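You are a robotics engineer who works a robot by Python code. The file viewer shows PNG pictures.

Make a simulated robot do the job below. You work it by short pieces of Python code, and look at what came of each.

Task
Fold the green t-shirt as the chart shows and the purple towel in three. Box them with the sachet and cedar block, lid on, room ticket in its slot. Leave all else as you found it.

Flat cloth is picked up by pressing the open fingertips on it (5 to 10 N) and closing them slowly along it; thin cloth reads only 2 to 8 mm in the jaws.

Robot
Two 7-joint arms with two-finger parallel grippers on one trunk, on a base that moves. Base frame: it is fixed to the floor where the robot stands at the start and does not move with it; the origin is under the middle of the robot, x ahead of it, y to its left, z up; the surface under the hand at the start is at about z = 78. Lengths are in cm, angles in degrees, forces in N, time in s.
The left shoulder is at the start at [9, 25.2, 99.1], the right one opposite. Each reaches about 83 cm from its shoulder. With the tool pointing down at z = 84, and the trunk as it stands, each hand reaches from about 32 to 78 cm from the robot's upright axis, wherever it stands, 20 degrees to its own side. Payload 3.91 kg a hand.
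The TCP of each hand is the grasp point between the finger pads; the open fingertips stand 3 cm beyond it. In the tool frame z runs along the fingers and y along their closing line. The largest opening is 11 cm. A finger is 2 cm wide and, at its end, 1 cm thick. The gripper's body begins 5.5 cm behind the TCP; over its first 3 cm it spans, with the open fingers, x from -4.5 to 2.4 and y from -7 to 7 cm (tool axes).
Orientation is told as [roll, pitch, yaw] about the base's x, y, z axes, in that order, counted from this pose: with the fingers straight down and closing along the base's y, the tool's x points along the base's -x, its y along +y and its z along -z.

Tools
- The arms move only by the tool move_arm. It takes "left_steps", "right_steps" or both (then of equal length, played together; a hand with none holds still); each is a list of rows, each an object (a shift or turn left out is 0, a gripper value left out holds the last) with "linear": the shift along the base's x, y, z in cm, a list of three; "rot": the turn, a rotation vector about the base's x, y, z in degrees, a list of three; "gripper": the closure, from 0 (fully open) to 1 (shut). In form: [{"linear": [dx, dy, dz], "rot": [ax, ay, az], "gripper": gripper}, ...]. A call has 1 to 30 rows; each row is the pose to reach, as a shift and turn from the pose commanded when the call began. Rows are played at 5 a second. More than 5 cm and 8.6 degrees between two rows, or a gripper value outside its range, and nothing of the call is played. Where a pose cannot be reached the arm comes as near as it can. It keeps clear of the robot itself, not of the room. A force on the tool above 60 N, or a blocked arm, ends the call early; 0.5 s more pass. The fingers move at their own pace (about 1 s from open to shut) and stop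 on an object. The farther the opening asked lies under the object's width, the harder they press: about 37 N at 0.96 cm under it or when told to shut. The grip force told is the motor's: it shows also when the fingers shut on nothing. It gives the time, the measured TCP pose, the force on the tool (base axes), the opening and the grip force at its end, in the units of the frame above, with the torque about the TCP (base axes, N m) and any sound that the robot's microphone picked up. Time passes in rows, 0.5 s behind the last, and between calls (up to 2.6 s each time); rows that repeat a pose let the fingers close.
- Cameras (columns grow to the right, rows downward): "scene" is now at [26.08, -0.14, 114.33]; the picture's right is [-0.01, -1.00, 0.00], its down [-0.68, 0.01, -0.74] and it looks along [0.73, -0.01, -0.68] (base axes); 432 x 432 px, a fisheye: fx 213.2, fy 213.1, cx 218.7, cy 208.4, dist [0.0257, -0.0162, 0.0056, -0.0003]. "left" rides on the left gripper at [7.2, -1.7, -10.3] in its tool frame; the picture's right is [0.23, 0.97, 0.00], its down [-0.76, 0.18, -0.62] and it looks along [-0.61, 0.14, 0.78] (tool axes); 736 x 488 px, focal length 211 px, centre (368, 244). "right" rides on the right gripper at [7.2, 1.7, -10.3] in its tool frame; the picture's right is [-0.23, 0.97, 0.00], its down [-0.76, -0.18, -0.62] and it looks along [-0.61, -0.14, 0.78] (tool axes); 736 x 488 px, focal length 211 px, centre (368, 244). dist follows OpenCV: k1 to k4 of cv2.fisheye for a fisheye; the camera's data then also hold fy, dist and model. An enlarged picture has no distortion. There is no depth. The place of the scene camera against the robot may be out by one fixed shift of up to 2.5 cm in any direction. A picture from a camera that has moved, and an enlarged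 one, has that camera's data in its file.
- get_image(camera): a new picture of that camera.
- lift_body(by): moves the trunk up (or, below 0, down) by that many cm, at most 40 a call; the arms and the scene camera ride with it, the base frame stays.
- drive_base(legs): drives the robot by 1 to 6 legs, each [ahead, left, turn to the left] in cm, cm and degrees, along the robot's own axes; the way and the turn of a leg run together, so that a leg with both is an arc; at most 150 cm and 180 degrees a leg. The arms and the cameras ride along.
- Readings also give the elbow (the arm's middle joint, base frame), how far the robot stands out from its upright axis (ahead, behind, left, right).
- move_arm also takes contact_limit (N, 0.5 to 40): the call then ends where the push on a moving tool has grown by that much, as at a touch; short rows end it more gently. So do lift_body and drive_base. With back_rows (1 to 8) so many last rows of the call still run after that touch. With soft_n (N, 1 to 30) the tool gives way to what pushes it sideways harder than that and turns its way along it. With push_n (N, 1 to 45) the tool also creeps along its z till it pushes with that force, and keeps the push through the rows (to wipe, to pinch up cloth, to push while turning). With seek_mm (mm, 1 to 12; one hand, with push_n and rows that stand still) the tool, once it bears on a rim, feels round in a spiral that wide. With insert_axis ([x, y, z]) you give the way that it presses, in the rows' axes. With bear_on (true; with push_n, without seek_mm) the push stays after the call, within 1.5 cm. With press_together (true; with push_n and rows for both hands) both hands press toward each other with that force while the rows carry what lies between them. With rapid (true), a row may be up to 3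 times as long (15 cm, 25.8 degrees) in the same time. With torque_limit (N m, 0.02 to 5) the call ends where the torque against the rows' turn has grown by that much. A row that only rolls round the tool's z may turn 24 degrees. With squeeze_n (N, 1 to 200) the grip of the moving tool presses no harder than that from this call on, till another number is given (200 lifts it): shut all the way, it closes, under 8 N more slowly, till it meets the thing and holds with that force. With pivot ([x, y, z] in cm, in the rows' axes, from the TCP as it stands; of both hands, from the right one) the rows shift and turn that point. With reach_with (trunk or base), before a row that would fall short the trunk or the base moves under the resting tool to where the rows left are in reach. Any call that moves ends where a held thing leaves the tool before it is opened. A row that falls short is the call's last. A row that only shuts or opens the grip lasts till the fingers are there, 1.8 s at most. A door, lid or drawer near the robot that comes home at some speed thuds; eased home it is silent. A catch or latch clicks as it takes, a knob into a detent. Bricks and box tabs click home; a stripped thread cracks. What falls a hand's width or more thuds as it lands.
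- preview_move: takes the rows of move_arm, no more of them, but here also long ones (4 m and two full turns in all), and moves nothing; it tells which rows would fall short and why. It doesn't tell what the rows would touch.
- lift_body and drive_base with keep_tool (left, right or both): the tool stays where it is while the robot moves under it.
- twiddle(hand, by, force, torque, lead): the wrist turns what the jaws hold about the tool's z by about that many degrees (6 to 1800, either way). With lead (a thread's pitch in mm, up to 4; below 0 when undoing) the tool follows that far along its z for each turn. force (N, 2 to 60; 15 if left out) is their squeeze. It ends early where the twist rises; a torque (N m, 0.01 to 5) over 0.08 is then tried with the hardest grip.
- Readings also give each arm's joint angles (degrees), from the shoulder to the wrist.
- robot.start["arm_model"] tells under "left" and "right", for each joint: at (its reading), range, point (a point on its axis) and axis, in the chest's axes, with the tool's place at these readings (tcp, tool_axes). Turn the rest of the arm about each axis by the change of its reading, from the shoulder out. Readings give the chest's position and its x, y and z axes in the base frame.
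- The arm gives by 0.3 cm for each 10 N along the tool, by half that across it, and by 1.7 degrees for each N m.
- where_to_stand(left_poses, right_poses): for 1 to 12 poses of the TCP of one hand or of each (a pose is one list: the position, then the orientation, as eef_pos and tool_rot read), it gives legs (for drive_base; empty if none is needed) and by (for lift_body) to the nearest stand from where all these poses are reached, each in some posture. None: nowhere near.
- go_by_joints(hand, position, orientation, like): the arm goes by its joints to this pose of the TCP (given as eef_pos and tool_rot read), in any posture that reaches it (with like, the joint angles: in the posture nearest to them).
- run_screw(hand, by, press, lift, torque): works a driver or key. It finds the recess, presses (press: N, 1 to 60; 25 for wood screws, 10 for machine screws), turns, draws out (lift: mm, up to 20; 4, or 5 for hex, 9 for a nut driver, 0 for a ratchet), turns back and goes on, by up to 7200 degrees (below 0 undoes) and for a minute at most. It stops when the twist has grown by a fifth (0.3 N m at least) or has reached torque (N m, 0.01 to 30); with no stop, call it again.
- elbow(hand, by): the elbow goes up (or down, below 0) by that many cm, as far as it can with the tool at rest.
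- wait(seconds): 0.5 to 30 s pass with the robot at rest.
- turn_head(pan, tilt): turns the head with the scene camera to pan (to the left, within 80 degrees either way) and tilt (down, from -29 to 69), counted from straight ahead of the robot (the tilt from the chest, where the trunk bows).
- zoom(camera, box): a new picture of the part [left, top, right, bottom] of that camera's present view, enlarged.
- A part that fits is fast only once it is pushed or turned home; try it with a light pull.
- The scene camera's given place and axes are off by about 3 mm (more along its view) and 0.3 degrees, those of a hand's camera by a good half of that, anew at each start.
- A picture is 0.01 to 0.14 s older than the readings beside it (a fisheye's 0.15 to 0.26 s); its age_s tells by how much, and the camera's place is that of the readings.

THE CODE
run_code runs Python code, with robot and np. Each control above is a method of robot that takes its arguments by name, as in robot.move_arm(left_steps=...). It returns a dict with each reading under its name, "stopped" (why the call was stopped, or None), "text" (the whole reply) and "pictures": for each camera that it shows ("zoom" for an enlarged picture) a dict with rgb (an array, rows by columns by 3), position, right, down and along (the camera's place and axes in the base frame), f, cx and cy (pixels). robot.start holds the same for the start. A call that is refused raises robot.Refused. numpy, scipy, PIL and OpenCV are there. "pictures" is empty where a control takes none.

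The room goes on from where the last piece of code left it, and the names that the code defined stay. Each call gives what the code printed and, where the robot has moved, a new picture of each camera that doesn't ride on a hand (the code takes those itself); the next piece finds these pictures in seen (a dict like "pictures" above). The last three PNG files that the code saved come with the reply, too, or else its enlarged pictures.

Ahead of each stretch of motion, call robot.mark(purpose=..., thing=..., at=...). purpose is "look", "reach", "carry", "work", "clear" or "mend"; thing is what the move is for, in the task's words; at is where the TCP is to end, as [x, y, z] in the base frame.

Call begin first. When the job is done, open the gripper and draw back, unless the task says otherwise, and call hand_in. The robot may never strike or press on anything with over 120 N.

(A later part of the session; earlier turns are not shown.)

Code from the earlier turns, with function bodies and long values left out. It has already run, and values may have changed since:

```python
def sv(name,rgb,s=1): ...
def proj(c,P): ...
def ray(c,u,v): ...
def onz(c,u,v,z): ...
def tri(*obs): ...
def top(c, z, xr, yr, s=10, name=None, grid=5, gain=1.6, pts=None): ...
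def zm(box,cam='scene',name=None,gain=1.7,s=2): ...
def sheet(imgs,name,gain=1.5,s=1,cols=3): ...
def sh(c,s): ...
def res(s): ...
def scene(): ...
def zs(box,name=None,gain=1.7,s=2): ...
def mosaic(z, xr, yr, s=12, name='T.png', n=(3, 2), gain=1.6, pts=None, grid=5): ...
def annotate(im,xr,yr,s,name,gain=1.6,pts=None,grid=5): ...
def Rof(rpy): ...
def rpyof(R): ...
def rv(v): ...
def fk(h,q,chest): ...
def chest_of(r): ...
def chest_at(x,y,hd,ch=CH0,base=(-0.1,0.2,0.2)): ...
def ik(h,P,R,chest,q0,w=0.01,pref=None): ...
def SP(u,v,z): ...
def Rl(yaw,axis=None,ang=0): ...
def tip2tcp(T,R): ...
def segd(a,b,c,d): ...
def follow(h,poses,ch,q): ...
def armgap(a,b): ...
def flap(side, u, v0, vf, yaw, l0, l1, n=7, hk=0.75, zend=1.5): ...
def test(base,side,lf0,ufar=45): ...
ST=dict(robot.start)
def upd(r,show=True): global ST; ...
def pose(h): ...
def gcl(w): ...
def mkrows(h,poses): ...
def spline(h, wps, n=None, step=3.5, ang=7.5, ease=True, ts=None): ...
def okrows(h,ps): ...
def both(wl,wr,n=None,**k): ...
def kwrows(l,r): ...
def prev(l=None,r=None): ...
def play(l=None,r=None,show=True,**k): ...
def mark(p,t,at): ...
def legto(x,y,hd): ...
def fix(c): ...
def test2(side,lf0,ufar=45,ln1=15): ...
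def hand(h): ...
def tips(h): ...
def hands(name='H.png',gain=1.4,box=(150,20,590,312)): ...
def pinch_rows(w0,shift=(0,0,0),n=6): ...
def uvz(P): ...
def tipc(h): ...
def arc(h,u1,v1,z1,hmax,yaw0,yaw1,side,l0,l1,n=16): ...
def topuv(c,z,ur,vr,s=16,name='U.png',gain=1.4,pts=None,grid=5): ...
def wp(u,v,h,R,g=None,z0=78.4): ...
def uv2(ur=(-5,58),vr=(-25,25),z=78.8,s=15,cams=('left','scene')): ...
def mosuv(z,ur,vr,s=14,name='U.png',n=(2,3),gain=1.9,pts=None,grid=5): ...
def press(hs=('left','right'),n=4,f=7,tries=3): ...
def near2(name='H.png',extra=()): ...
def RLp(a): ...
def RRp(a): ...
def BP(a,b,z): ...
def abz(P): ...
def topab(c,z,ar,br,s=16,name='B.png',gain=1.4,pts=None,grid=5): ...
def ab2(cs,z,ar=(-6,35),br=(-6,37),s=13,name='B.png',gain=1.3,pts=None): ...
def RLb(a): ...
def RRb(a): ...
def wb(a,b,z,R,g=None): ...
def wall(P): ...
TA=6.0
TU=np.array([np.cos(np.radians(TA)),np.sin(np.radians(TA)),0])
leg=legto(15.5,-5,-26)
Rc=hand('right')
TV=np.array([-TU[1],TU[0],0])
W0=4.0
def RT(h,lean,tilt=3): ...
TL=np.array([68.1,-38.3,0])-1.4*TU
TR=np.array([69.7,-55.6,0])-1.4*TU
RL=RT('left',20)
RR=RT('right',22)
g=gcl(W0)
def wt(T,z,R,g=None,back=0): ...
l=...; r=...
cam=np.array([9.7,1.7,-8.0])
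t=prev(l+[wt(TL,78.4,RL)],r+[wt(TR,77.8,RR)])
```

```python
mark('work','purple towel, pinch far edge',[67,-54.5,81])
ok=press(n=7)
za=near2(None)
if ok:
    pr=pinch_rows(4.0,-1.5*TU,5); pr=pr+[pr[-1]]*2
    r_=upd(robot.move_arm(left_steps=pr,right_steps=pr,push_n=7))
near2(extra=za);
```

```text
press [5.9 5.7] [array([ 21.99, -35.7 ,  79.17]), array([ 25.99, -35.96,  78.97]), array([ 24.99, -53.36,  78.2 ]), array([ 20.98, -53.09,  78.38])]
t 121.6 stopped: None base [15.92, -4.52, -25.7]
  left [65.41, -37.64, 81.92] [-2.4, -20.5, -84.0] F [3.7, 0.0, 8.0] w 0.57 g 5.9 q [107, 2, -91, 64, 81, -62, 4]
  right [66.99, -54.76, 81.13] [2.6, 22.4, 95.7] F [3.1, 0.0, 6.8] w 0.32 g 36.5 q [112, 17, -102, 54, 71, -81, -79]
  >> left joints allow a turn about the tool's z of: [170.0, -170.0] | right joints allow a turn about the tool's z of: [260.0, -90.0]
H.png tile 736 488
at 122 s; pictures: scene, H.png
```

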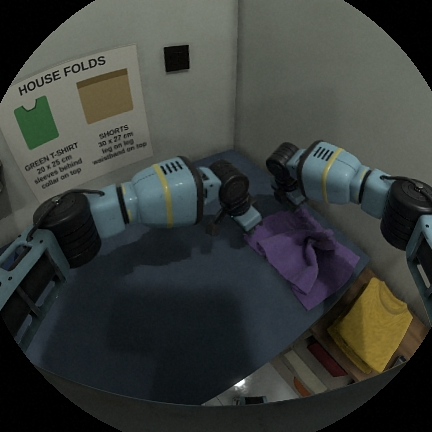

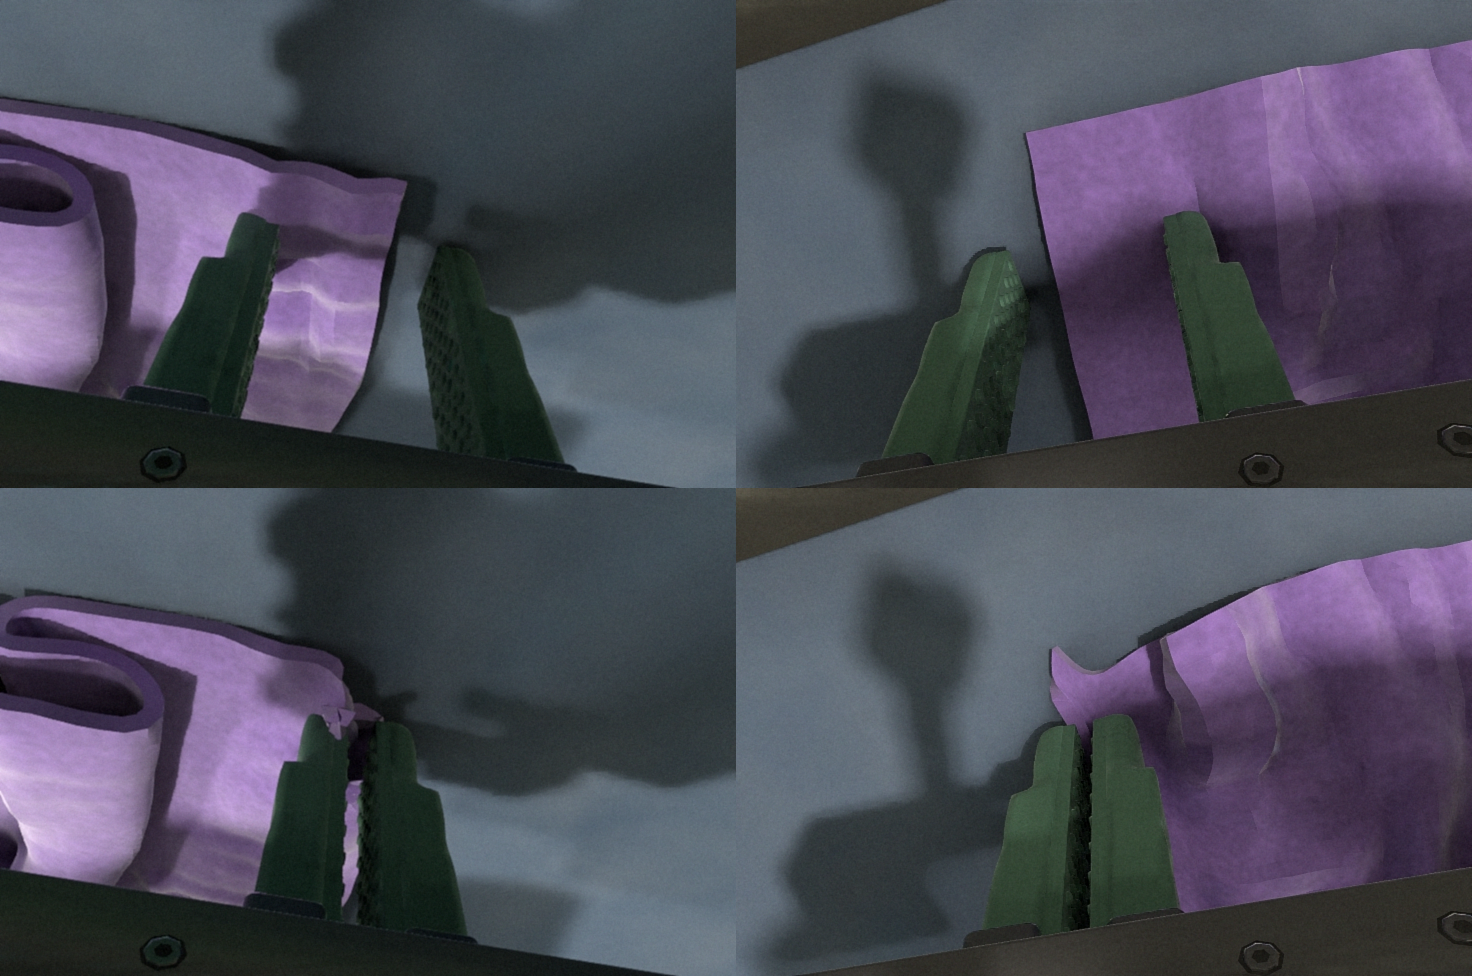

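```python
def dirs(psi): u=np.array([np.cos(np.radians(psi)),np.sin(np.radians(psi)),0]); return u,np.array([-u[1],u[0],0])
def pair(C,psi,z,lean,pitch,sep,g=1,dz=0.35):
    u,v=dirs(psi); out=[]
    for h,s in(('left',1),('right',-1)):
        R=rv(v*pitch)@rv(-u*lean)@Rof([0,0,psi-90*s])
        T=np.array([C[0],C[1],0])+s*v*sep/2+[0,0,z+s*dz]
        out.append((tip2tcp(T,R),R,g))
    return out
def pairs(lst,**k):
    w=[pair(*a) for a in lst]; return both([x[0] for x in w],[x[1] for x in w],**k)
print(tipc('left'),tipc('right'))
l,r=pairs([((66,-45.5),5,82.5,21,2,17.3),((65,-40),-2,91,18,-5,17.5),((63.5,-33),-14,103,14,-20,17.6),((63,-27.5),-25.7,116.5,10,-40,17.6)],n=20)
print(okrows('left',l),okrows('right',r))
t=prev(l,r)
if 'every row' in t:
    mark('work','purple towel, shake out the pleats',l[-1][0]+[0,0,13])
    play(l,r)
    zz=hands(box=(0,0,736,488),gain=1.2); zs([120,100,320,360],'a.png',gain=2)
```

```text
[ 65.39478482 -38.69708179  79.11244829] [ 66.96801048 -55.90990389  78.35921717]
True True
preview: every row is in reach
t 126.2 stopped: None base [15.92, -4.53, -25.8]
  left [65.16, -18.28, 118.69] [39.6, -7.4, -121.6] F [-0.3, -0.4, -0.7] w 0.24 g 36.9 q [145, 34, -79, 112, 83, -88, -12]
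  right [57.61, -34.18, 118.02] [-40.2, 7.7, 58.3] F [0.3, 0.4, -0.2] w 0.24 g 37.1 q [148, 23, -84, 107, 80, -104, -7]
  >> left joints allow a turn about the tool's z of: [160.0, -190.0] | right joints allow a turn about the tool's z of: [180.0, -160.0]
H.png tile 736 488
at 128 s; pictures: scene, H.png, a.png
```

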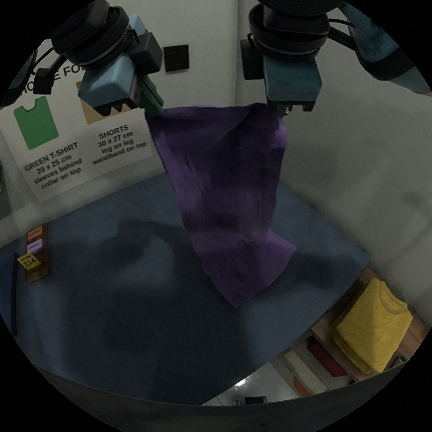

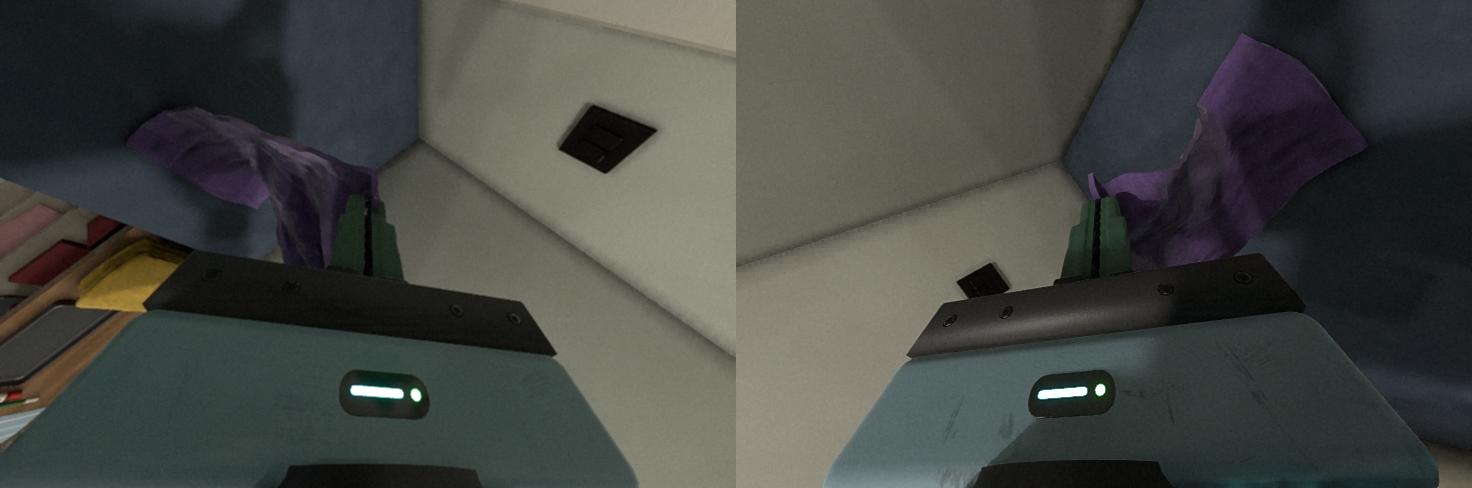

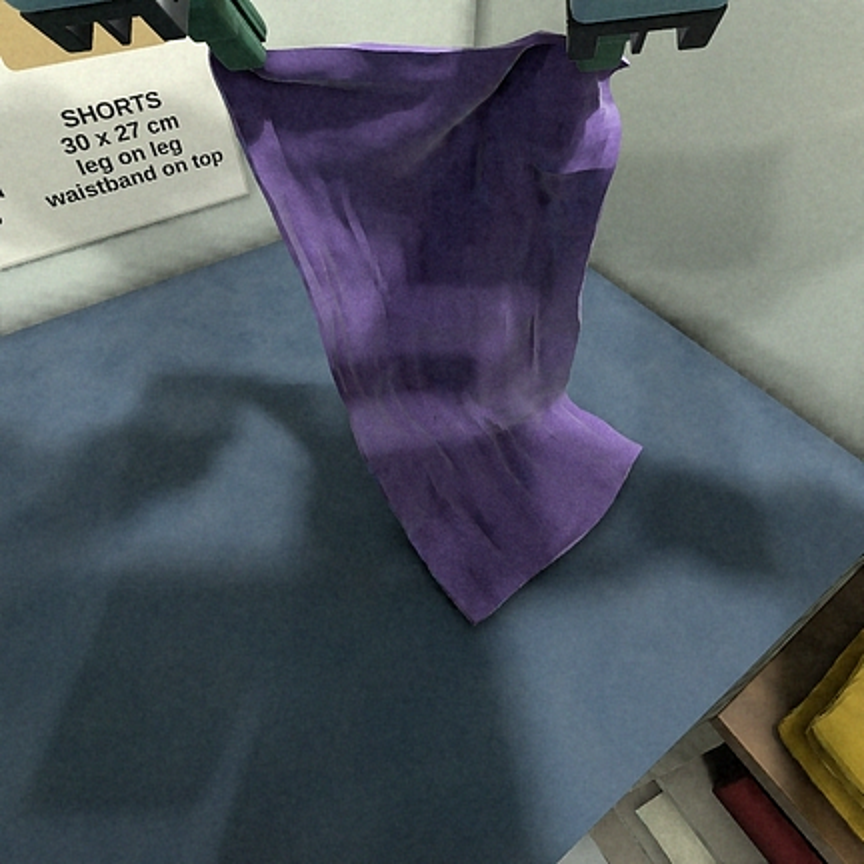

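```python
upd(robot.lift_body(by=13)); print(ST['chest position'],ST['chest axes'],ST['trunk travel left (down, up)'],ST['right_elbow'],wall(ST['right_elbow']))
zz=hands(box=(100,0,636,355),gain=1.4); zt=zs([120,100,320,360],'a.png',gain=2)
```

```text
t 129.8 stopped: None base [15.92, -4.53, -25.8]
  left [65.38, -18.34, 131.46] [39.8, -7.5, -121.8] F [-0.6, -0.6, 0.6] w 0.24 g 37.2 q [108, 28, -63, 103, 69, -97, -24]
  right [57.77, -34.28, 130.77] [-40.0, 7.5, 58.4] F [0.5, 0.4, 0.1] w 0.24 g 36.4 q [113, 19, -71, 98, 63, -111, -19]
[15.57, -4.33, 125.45] [[0.8877, -0.4282, -0.1694], [0.4345, 0.9007, 0.0], [0.1526, -0.0736, 0.9855]] [-50.4, 1.1] [30.81, -48.9, 133.5] 18.050774999999994
H.png tile 736 488
at 131 s; pictures: scene, H.png, a.png
```

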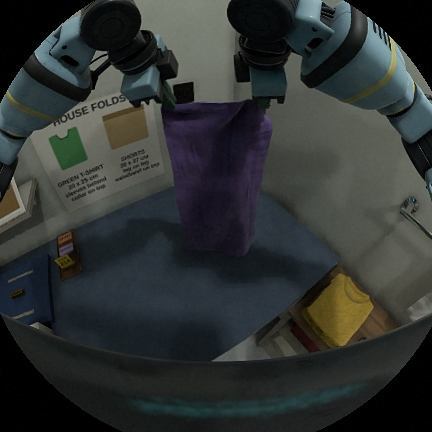

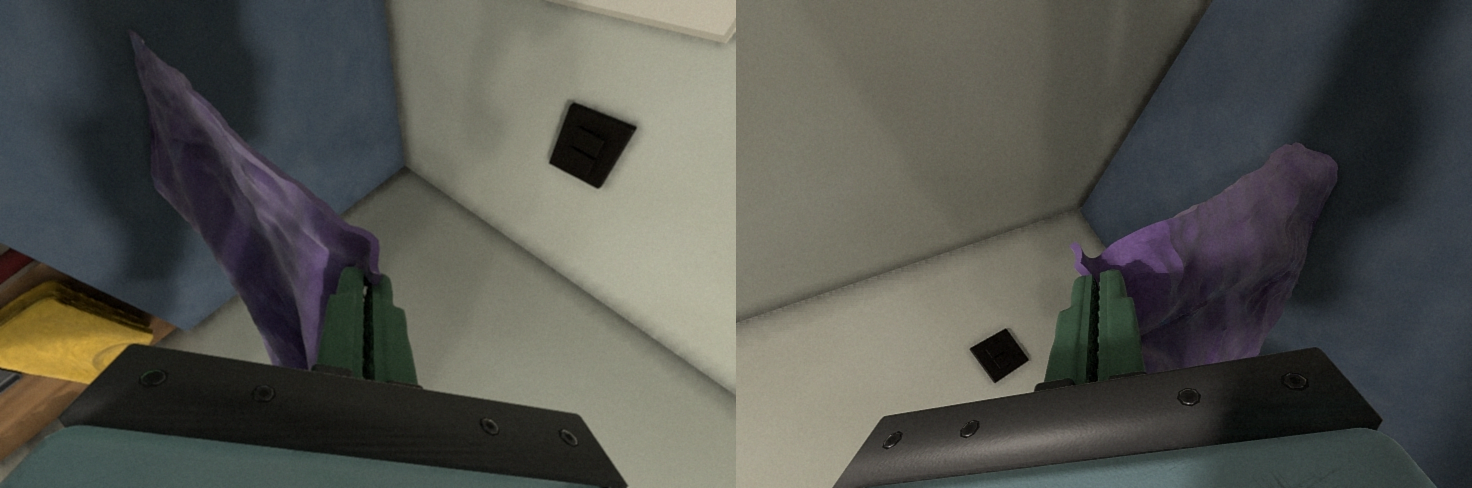

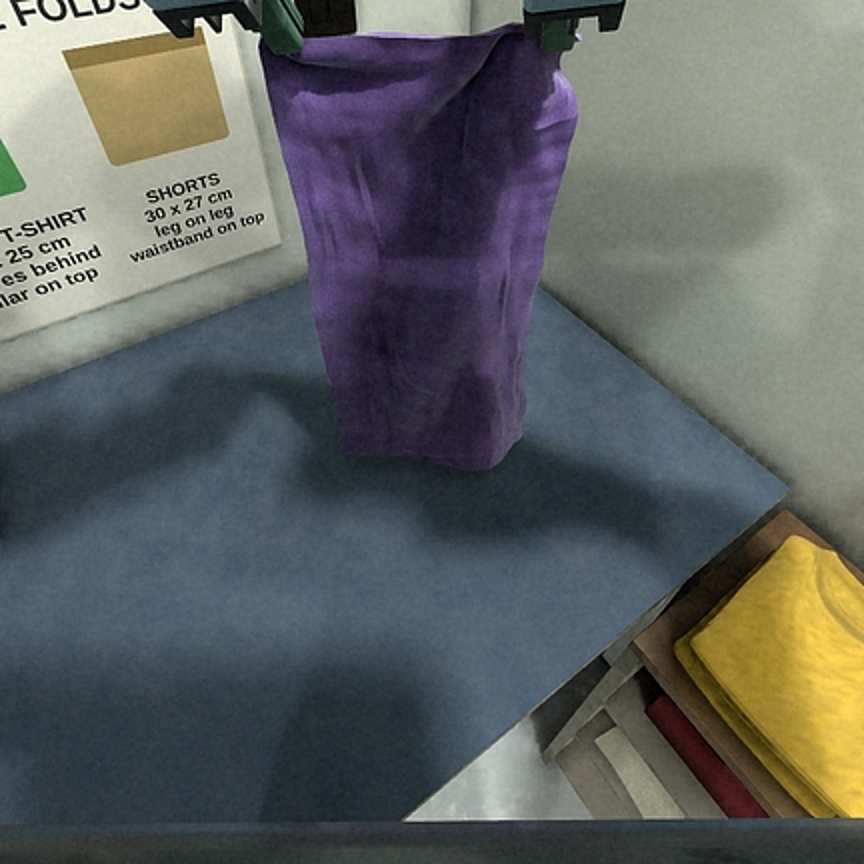

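```python
P,e=tri((zz[0],132,31),(zt,343/2,457/2)); print('bottom left',P.round(1),e,tipc('left').round(1))
mark('carry','purple towel',[67,2,131])
upd(robot.drive_base(legs=[legto(15,-4,7)]))
robot.wait(seconds=0.5) if False else None
zz=hands(box=(100,0,636,355),gain=1.4); zt=zs([140,90,300,290],'a.png',gain=2)
print(tipc('left'),tipc('right'))
```

```text
bottom left [ 67.2 -18.4  79.1] [0.5053338379706502, 0.5053338379706527] [ 66.9 -19.6 129.2]
t 133.6 stopped: None base [15.63, -4.13, 7.3]
  left [63.82, 11.17, 131.64] [40.1, -7.3, -89.0] F [-0.1, -0.4, -0.6] w 0.24 g 36.9 q [108, 28, -63, 103, 69, -97, -24]
  right [66.13, -6.3, 131.01] [-40.3, 7.3, 91.2] F [-0.1, 0.4, -0.5] w 0.24 g 36.9 q [113, 19, -71, 98, 63, -111, -19]
H.png tile 736 488
[ 65.75716541  10.91218562 129.36383614] [ 68.07603226  -6.55002467 128.74054057]
at 135 s; pictures: scene, H.png, a.png
```

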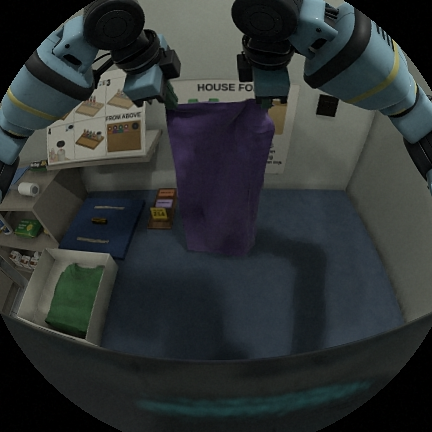

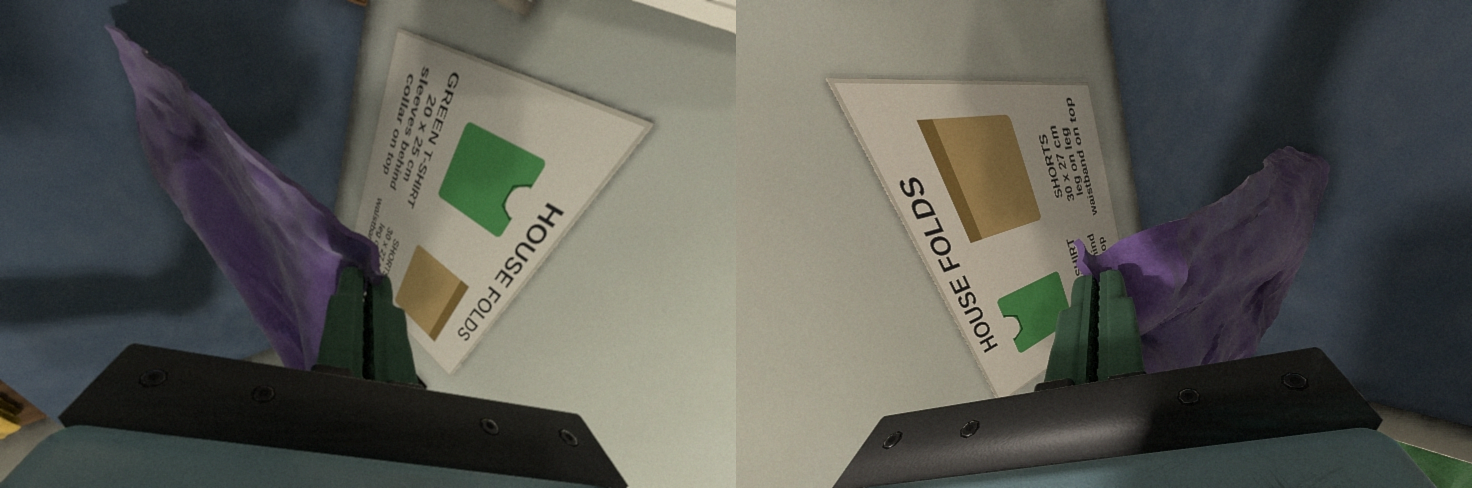

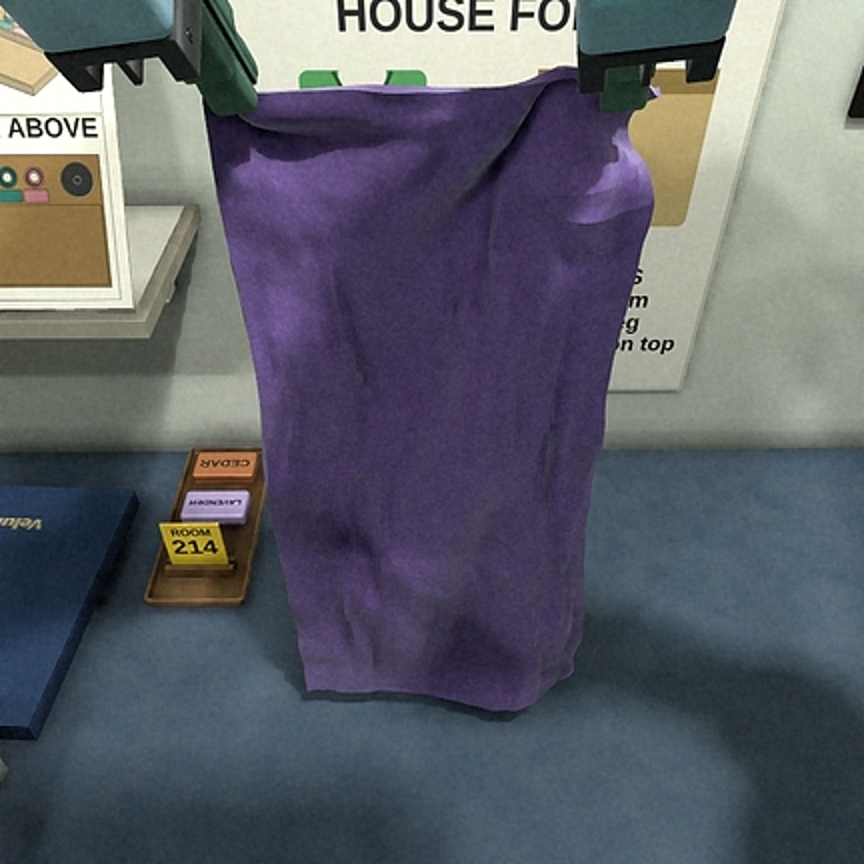

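```python
bx,by,bh=ST['robot x, y, heading']; TH=bh; O=np.array([bx,by,0.]); U,V=dirs(TH)
def pq(s,z,pitch,lean=10,sep=17.6,g=1,t=-0.2): return (SP(s,t,0)[:2],TH,z,lean,pitch,sep,g)
lst=[pq(59,129.8,-47),pq(65.5,129.5,-52),pq(65,127,-50),pq(61.5,124.3,-46),pq(54.5,120,-38),pq(45,112.5,-25),pq(36,103,-10),pq(31.5,95,0)]
l,r=pairs(lst,n=28,ts=[0.1,0.22,0.33,0.42,0.53,0.68,0.85,1.0])
print(okrows('left',l),okrows('right',r))
t=prev(l,r)
if 'every row' in t:
    mark('work','purple towel, lay it flat',l[-1][0])
    play(l,r)
    uv2(ur=(20,80),vr=(-22,22),z=78.2,s=12,cams=('left','scene','right'))
    zz=hands(box=(0,0,736,488),gain=1.3)
```

```text
True True
preview: every row is in reach
t 144.2 stopped: None base [15.63, -4.13, 7.3]
  left [45.66, 8.97, 98.31] [0.1, -10.1, -82.8] F [-0.1, 0.1, -0.2] w 0.24 g 37.2 q [72, 36, -77, 126, 71, -90, -4]
  right [47.94, -8.58, 97.61] [-0.1, 9.9, 97.4] F [0.1, 0.5, -0.2] w 0.24 g 37.4 q [91, 24, -98, 119, 79, -94, 6]
  >> left joints allow a turn about the tool's z of: [170.0, -180.0] | right joints allow a turn about the tool's z of: [170.0, -180.0]
H.png tile 736 488
at 145 s; pictures: scene, U.png, H.png
```

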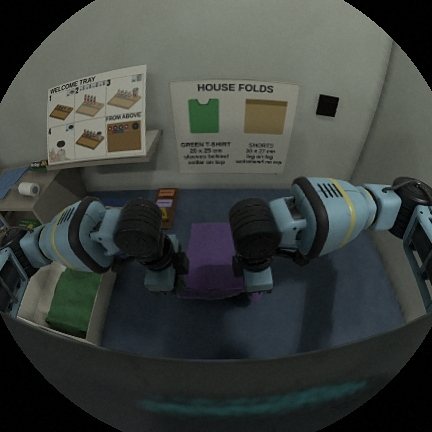

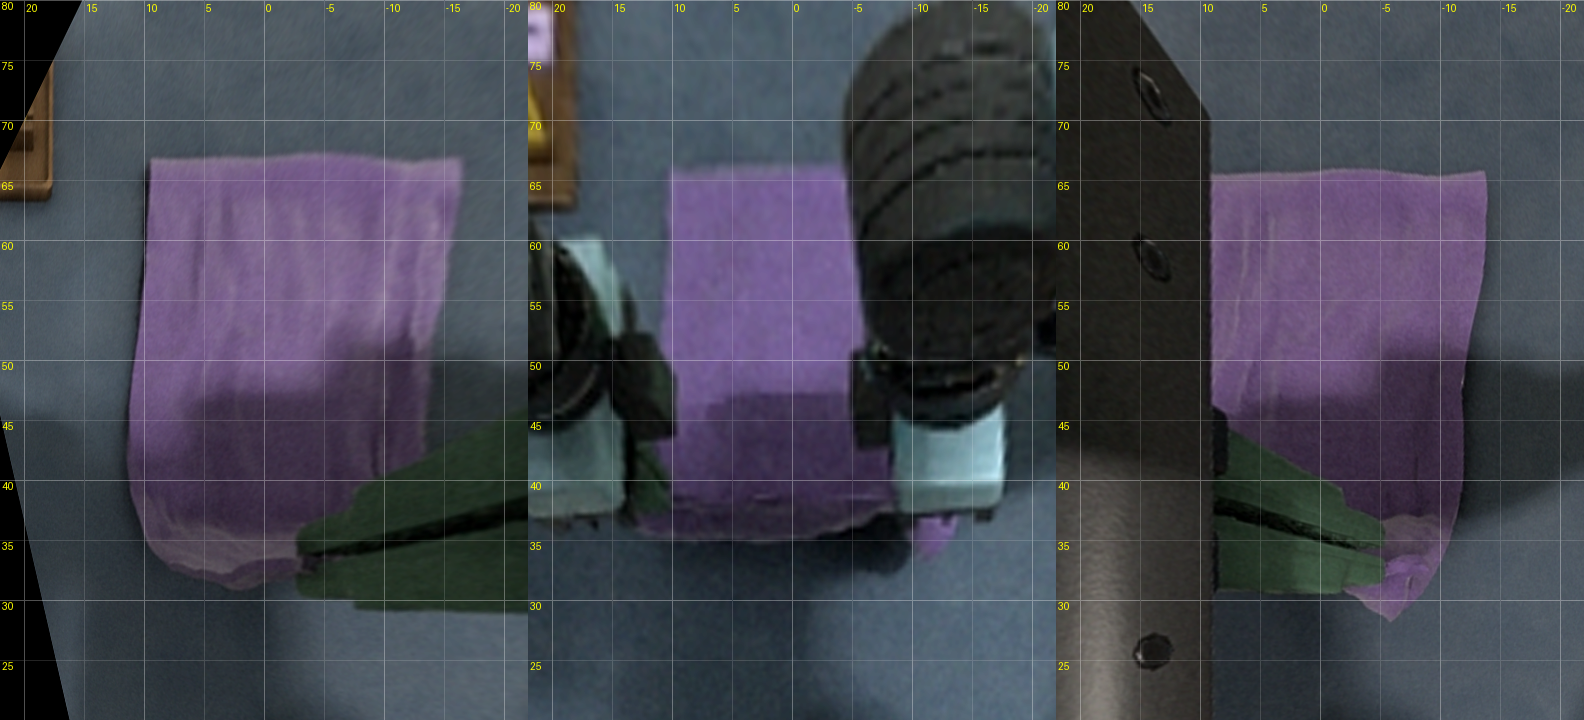

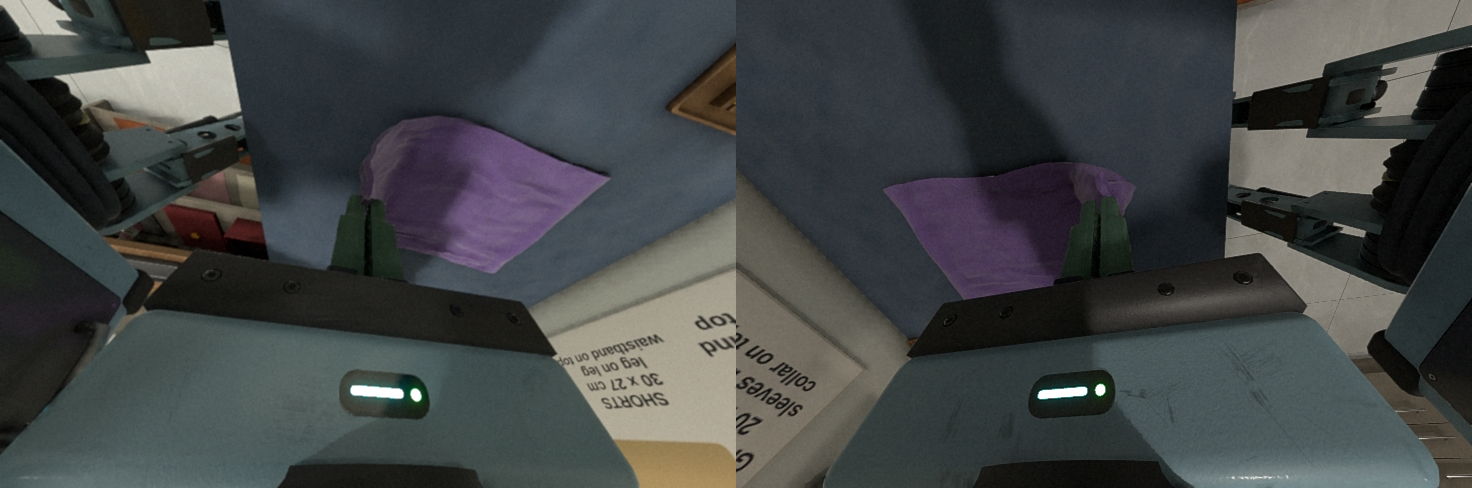

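```python
lst=[pq(32,92.3,3),pq(35.5,90.3,8),pq(40,86.3,14),pq(43.5,81.5,20,t=-0.4)]
l,r=pairs(lst,n=10)
t=prev(l,r)
if 'every row' in t:
    mark('work','purple towel, fold near third',l[-1][0])
    play(l,r)
    uv2(ur=(20,75),vr=(-22,22),z=78.9,s=12,cams=('left','scene','right'))
    zz=hands(box=(100,0,636,355),gain=1.4)
```

```text
preview: every row is in reach
t 147.1 stopped: None base [15.63, -4.13, 7.3]
  left [58.69, 10.39, 84.66] [-20.1, -9.1, -79.2] F [-0.1, -0.1, -0.3] w 0.24 g 36.8 q [69, 18, -79, 67, 84, -86, -42]
  right [60.85, -7.04, 83.99] [20.3, 9.6, 100.8] F [-0.1, 0.8, 0.0] w 0.24 g 37.1 q [79, 8, -99, 58, 88, -90, -39]
  >> left joints allow a turn about the tool's z of: [130.0, -210.0] | right joints allow a turn about the tool's z of: [210.0, -130.0]
H.png tile 736 488
at 147 s; pictures: scene, U.png, H.png
```

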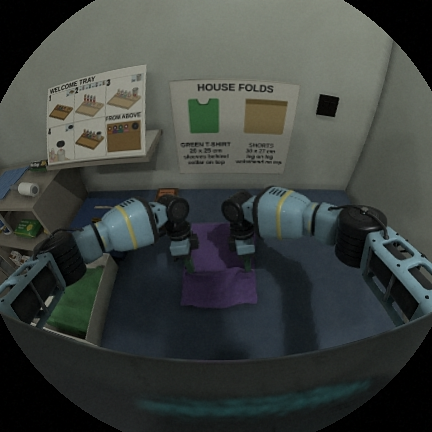

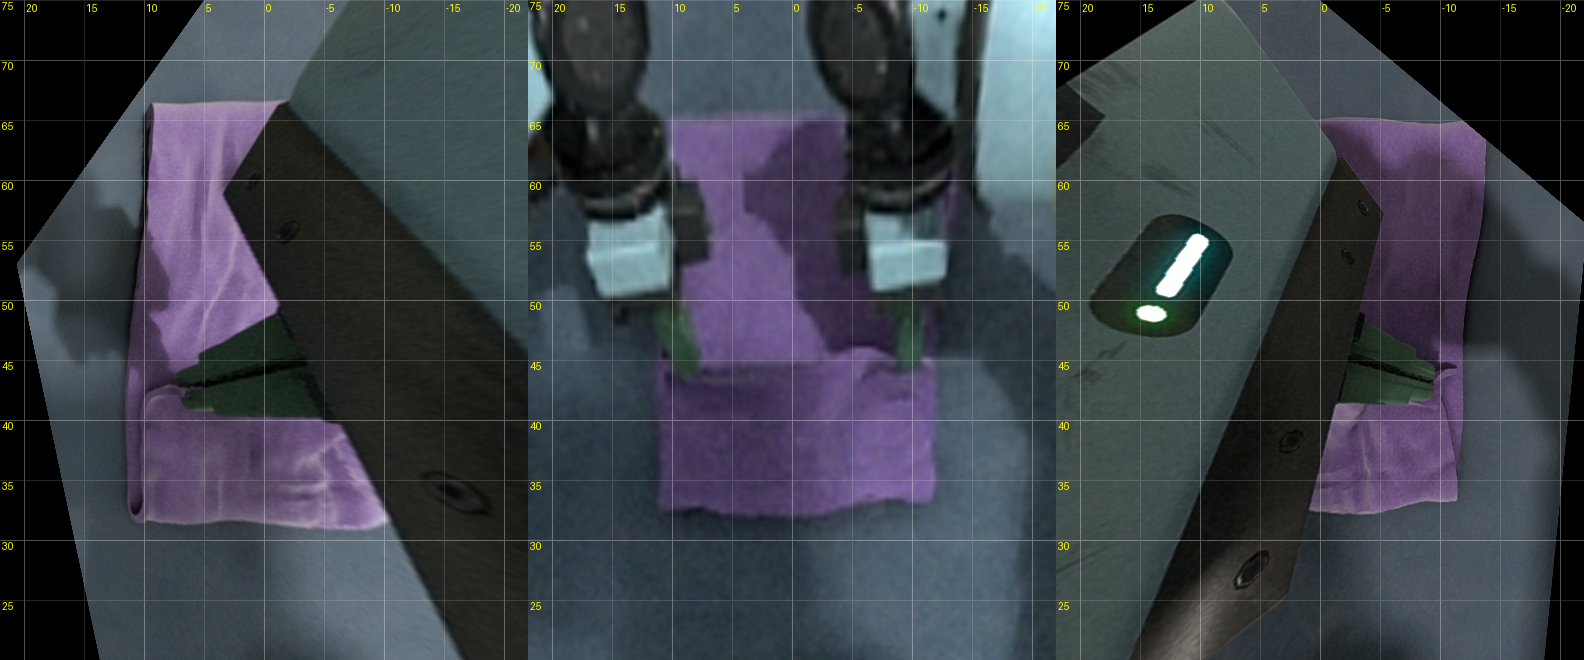

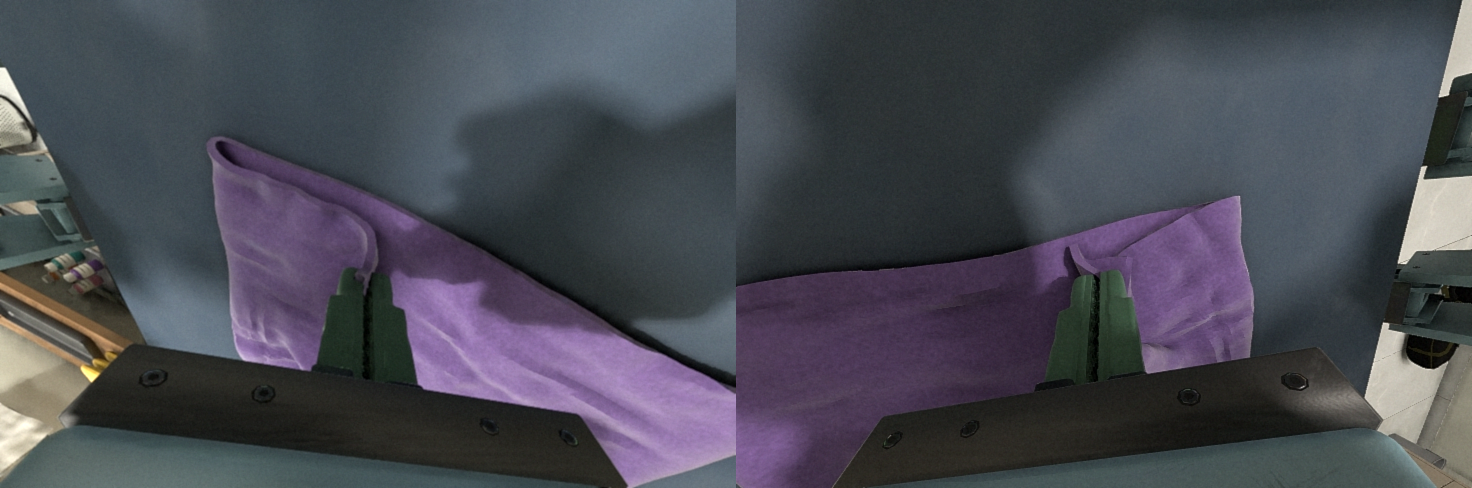

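```python
g=gcl(4)
seq=[pq(44.5,81.0,22,t=-0.4),pq(45.4,80.5,24,t=-0.5),pq(45.6,80.3,25,g=gcl(2),t=-0.5),pq(46.0,80.4,25,g=gcl(3.5),t=-0.5),pq(46.5,81.0,24,g=g,t=-0.5),
     pq(47.5,83.5,18,8,17.6,g,-0.7),pq(49.3,86.5,11,6,17.8,g,-1),pq(52,88.5,5,3,18,g,-1.4),pq(54.5,89.5,1,1,18.2,g,-1.7),pq(55.5,89.8,0,0,18.4,g,-1.9)]
w=[pair(*a) for a in seq]; l=[x[0] for x in w]; r=[x[1] for x in w]
print(okrows('left',l),okrows('right',r))
t=prev(l,r)
if 'every row' in t:
    mark('work','purple towel, lay the third down and let go',l[2][0])
    play(l,r,show=False)
    mark('reach','purple towel, far end',SP(64.5,7,81.5))
    upd(robot.lift_body(by=-13,keep_tool='both')); print(ST['chest position'])
    mosuv(78.5,(24,74),(-22,22),16,n=(2,2))
    zz=hands(box=(0,0,736,488),gain=1.3)
```

```text
True True
preview: every row is in reach
t 152.8 stopped: None base [15.63, -4.13, 7.3]
  left [69.69, 10.15, 93.22] [-0.3, -0.1, -82.6] F [0.1, 0.2, 0.0] w 4.02 g 0.0 q [109, 17, -72, 82, 78, -103, -28]
  right [72.15, -8.1, 92.52] [0.0, -0.3, 97.2] F [0.1, 0.2, 0.1] w 3.97 g 0.0 q [116, 25, -84, 86, 87, -94, -29]
[20.33, -3.42, 111.92]
H.png tile 736 488
at 153 s; pictures: scene, U.png, H.png
```

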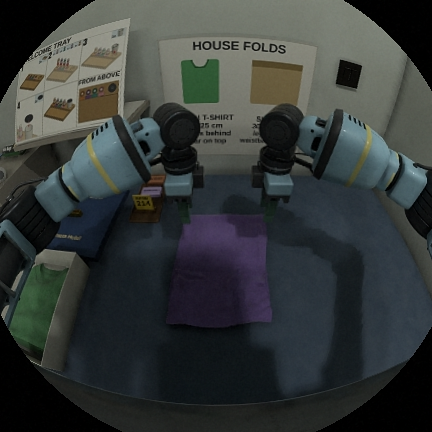

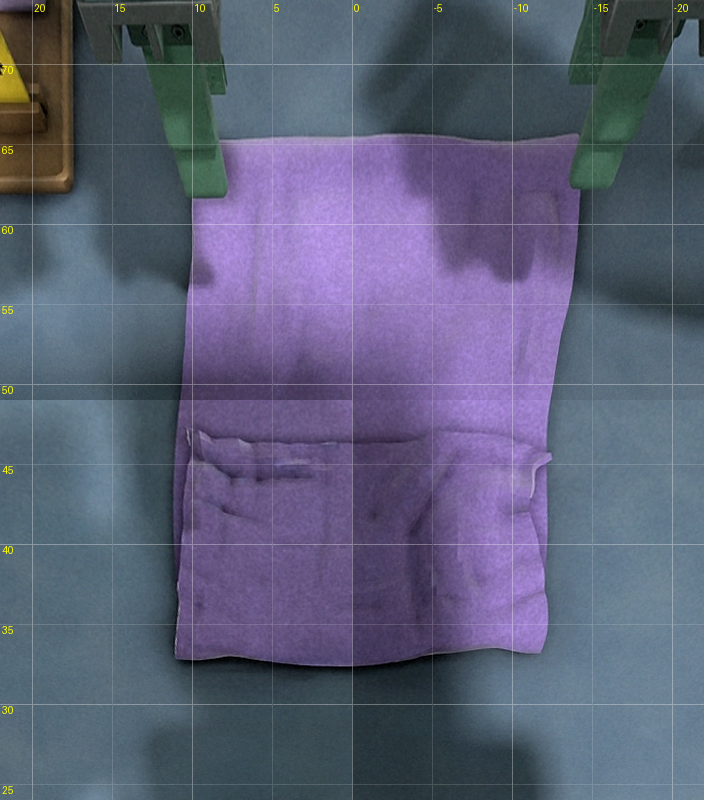

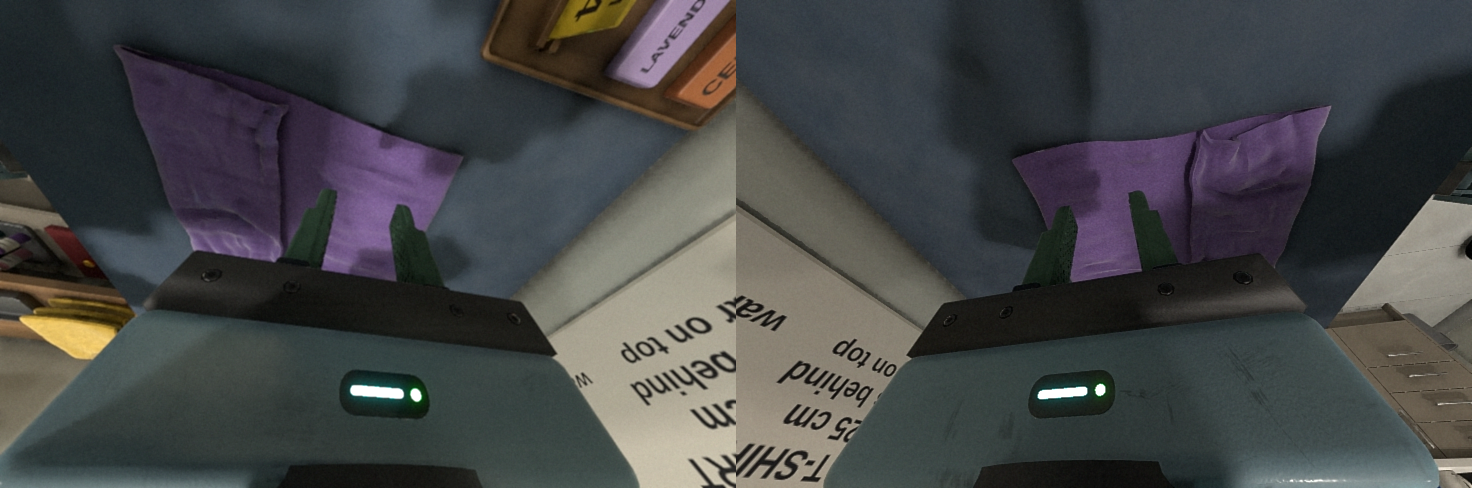

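```python
W0=3.7; g=gcl(W0)
l,r=both([wp(62,7.5,6,RLp(1),g,78.7),wp(64.6,7.5,1.2,RLp(2),g,78.7)],[wp(62,-11.3,6,RRp(1),g,78.0),wp(64.3,-11.3,1.2,RRp(2),g,78.0)],n=8)
t=prev(l+[wp(64.6,7.5,-0.4,RLp(2),g,78.7)],r+[wp(64.3,-11.3,-0.4,RRp(2),g,78.0)])
if 'every row' in t:
    play(l,r); print([uvz(p).round(1) for p in tips('left')+tips('right')])
    near2(); uv2(ur=(55,72),vr=(-16,14),z=78.4,s=24,cams=('left','right'))
```

```text
preview: every row is in reach
t 154.8 stopped: None base [15.63, -4.13, 7.3]
  left [78.82, 11.53, 82.77] [-1.7, -0.2, -82.7] F [-0.2, 0.1, 0.1] w 3.7 g 0.1 q [105, 2, -75, 41, 71, -90, -53]
  right [80.89, -7.14, 82.11] [2.0, 0.3, 97.2] F [0.1, 0.2, 0.2] w 3.67 g 0.0 q [108, 10, -86, 48, 82, -86, -52]
  >> left joints allow a turn about the tool's z of: [120.0, -230.0] | right joints allow a turn about the tool's z of: [220.0, -120.0]
[array([62.7,  7.5, 79.8]), array([66.4,  7.5, 79.7]), array([ 66.1, -11.3,  79. ]), array([ 62.4, -11.3,  79.2])]
H.png tile 736 488
at 155 s; pictures: scene, H.png, U.png
```

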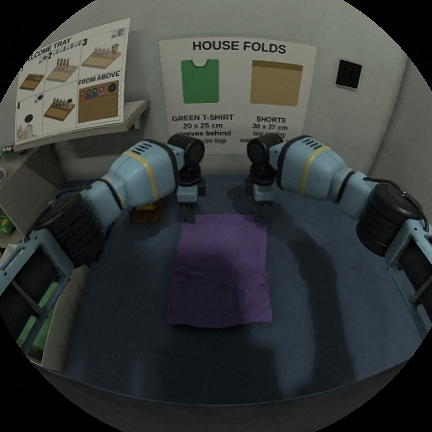

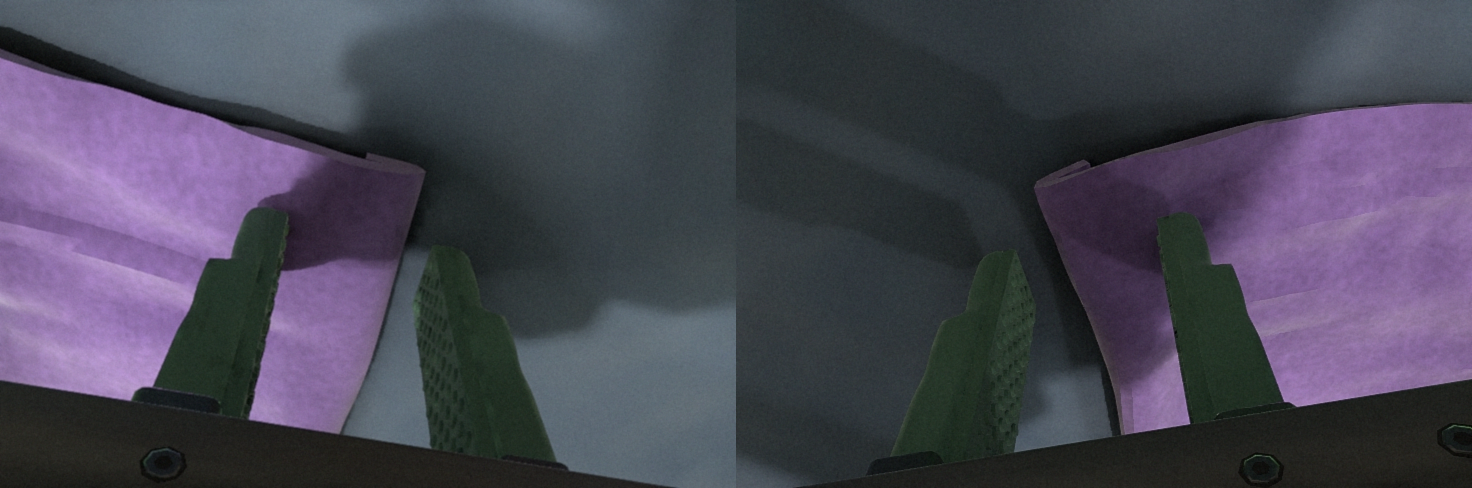

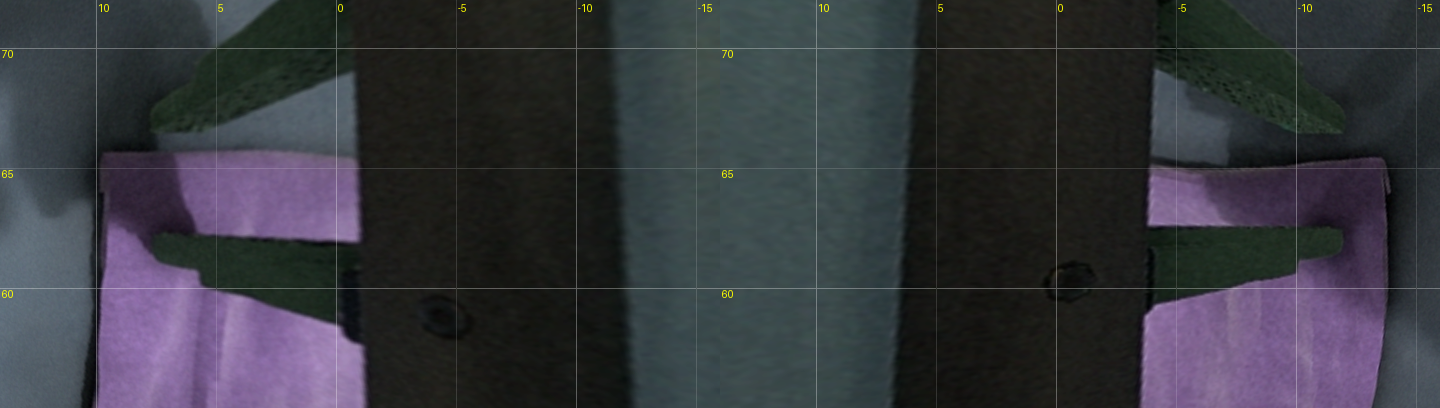

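```python
mark('work','purple towel, pinch far end',SP(63,7.5,81.7))
ok=press(n=6)
if ok:
    pr=pinch_rows(3.7,-1.2*U,5); pr=pr+[pr[-1]]*2
    r_=upd(robot.move_arm(left_steps=pr,right_steps=pr,push_n=7))
    print(uvz(tipc('left')).round(1),uvz(tipc('right')).round(1))
near2();
```

```text
press [7.4 5.9] [array([62.74,  7.54, 78.94]), array([66.44,  7.53, 78.83]), array([ 66.05, -11.3 ,  78.01]), array([ 62.38, -11.3 ,  78.14])]
t 158.1 stopped: None base [15.63, -4.13, 7.3]
  left [77.79, 11.3, 81.97] [-1.8, -0.4, -82.7] F [2.6, -0.9, 6.7] w 0.68 g 9.2 q [103, 4, -75, 46, 71, -90, -50]
  right [79.77, -7.19, 81.16] [1.6, -0.1, 97.6] F [2.3, 1.5, 7.3] w 0.68 g 9.8 q [107, 12, -86, 53, 81, -85, -49]
  >> left joints allow a turn about the tool's z of: [120.0, -230.0] | right joints allow a turn about the tool's z of: [220.0, -120.0]
[63.5  7.4 79. ] [ 63.1 -11.2  78.2]
H.png tile 736 488
at 158 s; pictures: scene, H.png
```

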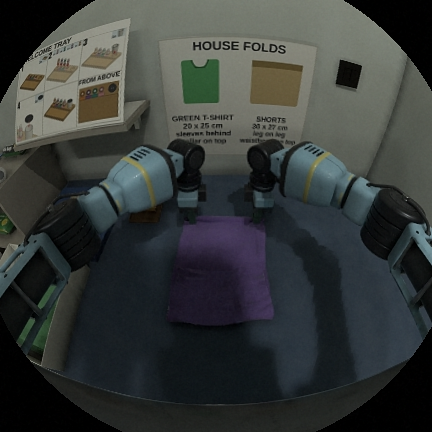

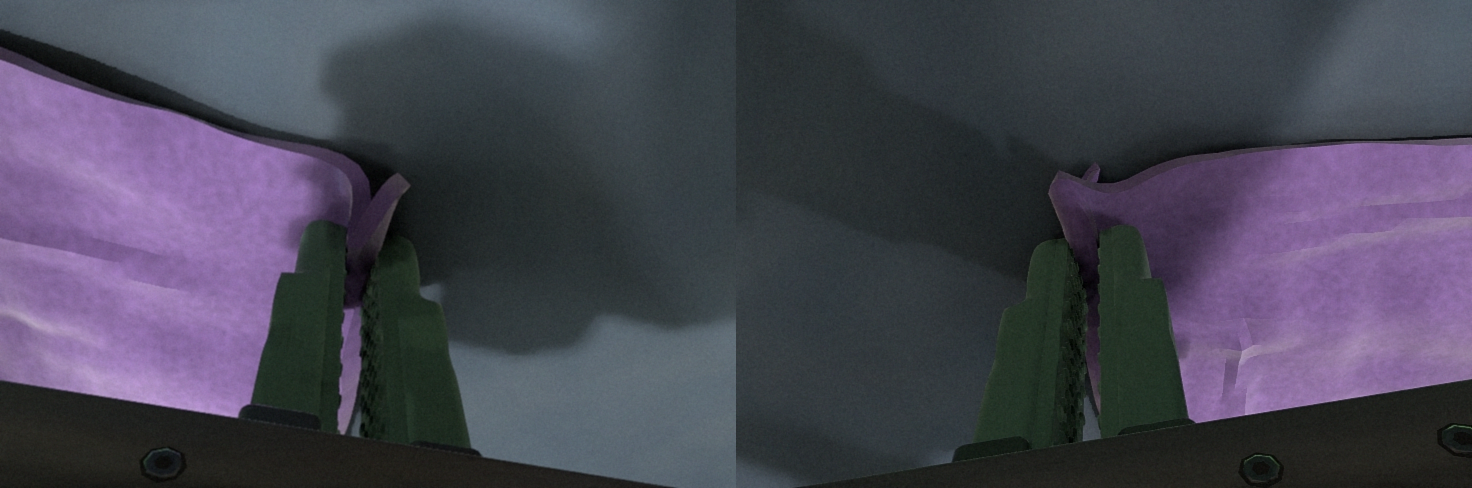

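```python
def pq2(s,z,pitch,t,g=1,sep=18.7): return (SP(s,t,0)[:2],TH,z,0,pitch,sep,g,0.35)
l,r=pairs([pq2(62.5,82,1,-1.8),pq2(58.5,87.3,-2,-1.5),pq2(51,90.3,-6,-1.0),pq2(43.5,87.8,-11,-0.6),pq2(39.5,83.8,-15,-0.4),pq2(38.5,81.7,-17,-0.4)],n=15)
t=prev(l,r)
if 'every row' in t:
    mark('work','purple towel, fold far third',l[-1][0])
    play(l,r)
    uv2(ur=(24,60),vr=(-18,18),z=79.3,s=15,cams=('left','scene','right'))
    zz=hands(box=(100,0,636,355),gain=1.4)
```

```text
preview: every row is in reach
t 161.6 stopped: None base [15.63, -4.13, 7.3]
  left [51.65, 9.6, 84.57] [16.8, 0.1, -82.6] F [0.3, -1.8, -0.1] w 0.54 g 28.6 q [100, 31, -88, 132, 55, -98, 9]
  right [54.09, -9.07, 83.86] [-16.5, 0.0, 97.0] F [0.1, 1.8, 0.2] w 0.51 g 28.2 q [104, 32, -94, 133, 56, -93, 11]
  >> left joints allow a turn about the tool's z of: [220.0, -170.0] | right joints allow a turn about the tool's z of: [180.0, -210.0]
H.png tile 736 488
at 162 s; pictures: scene, U.png, H.png
```

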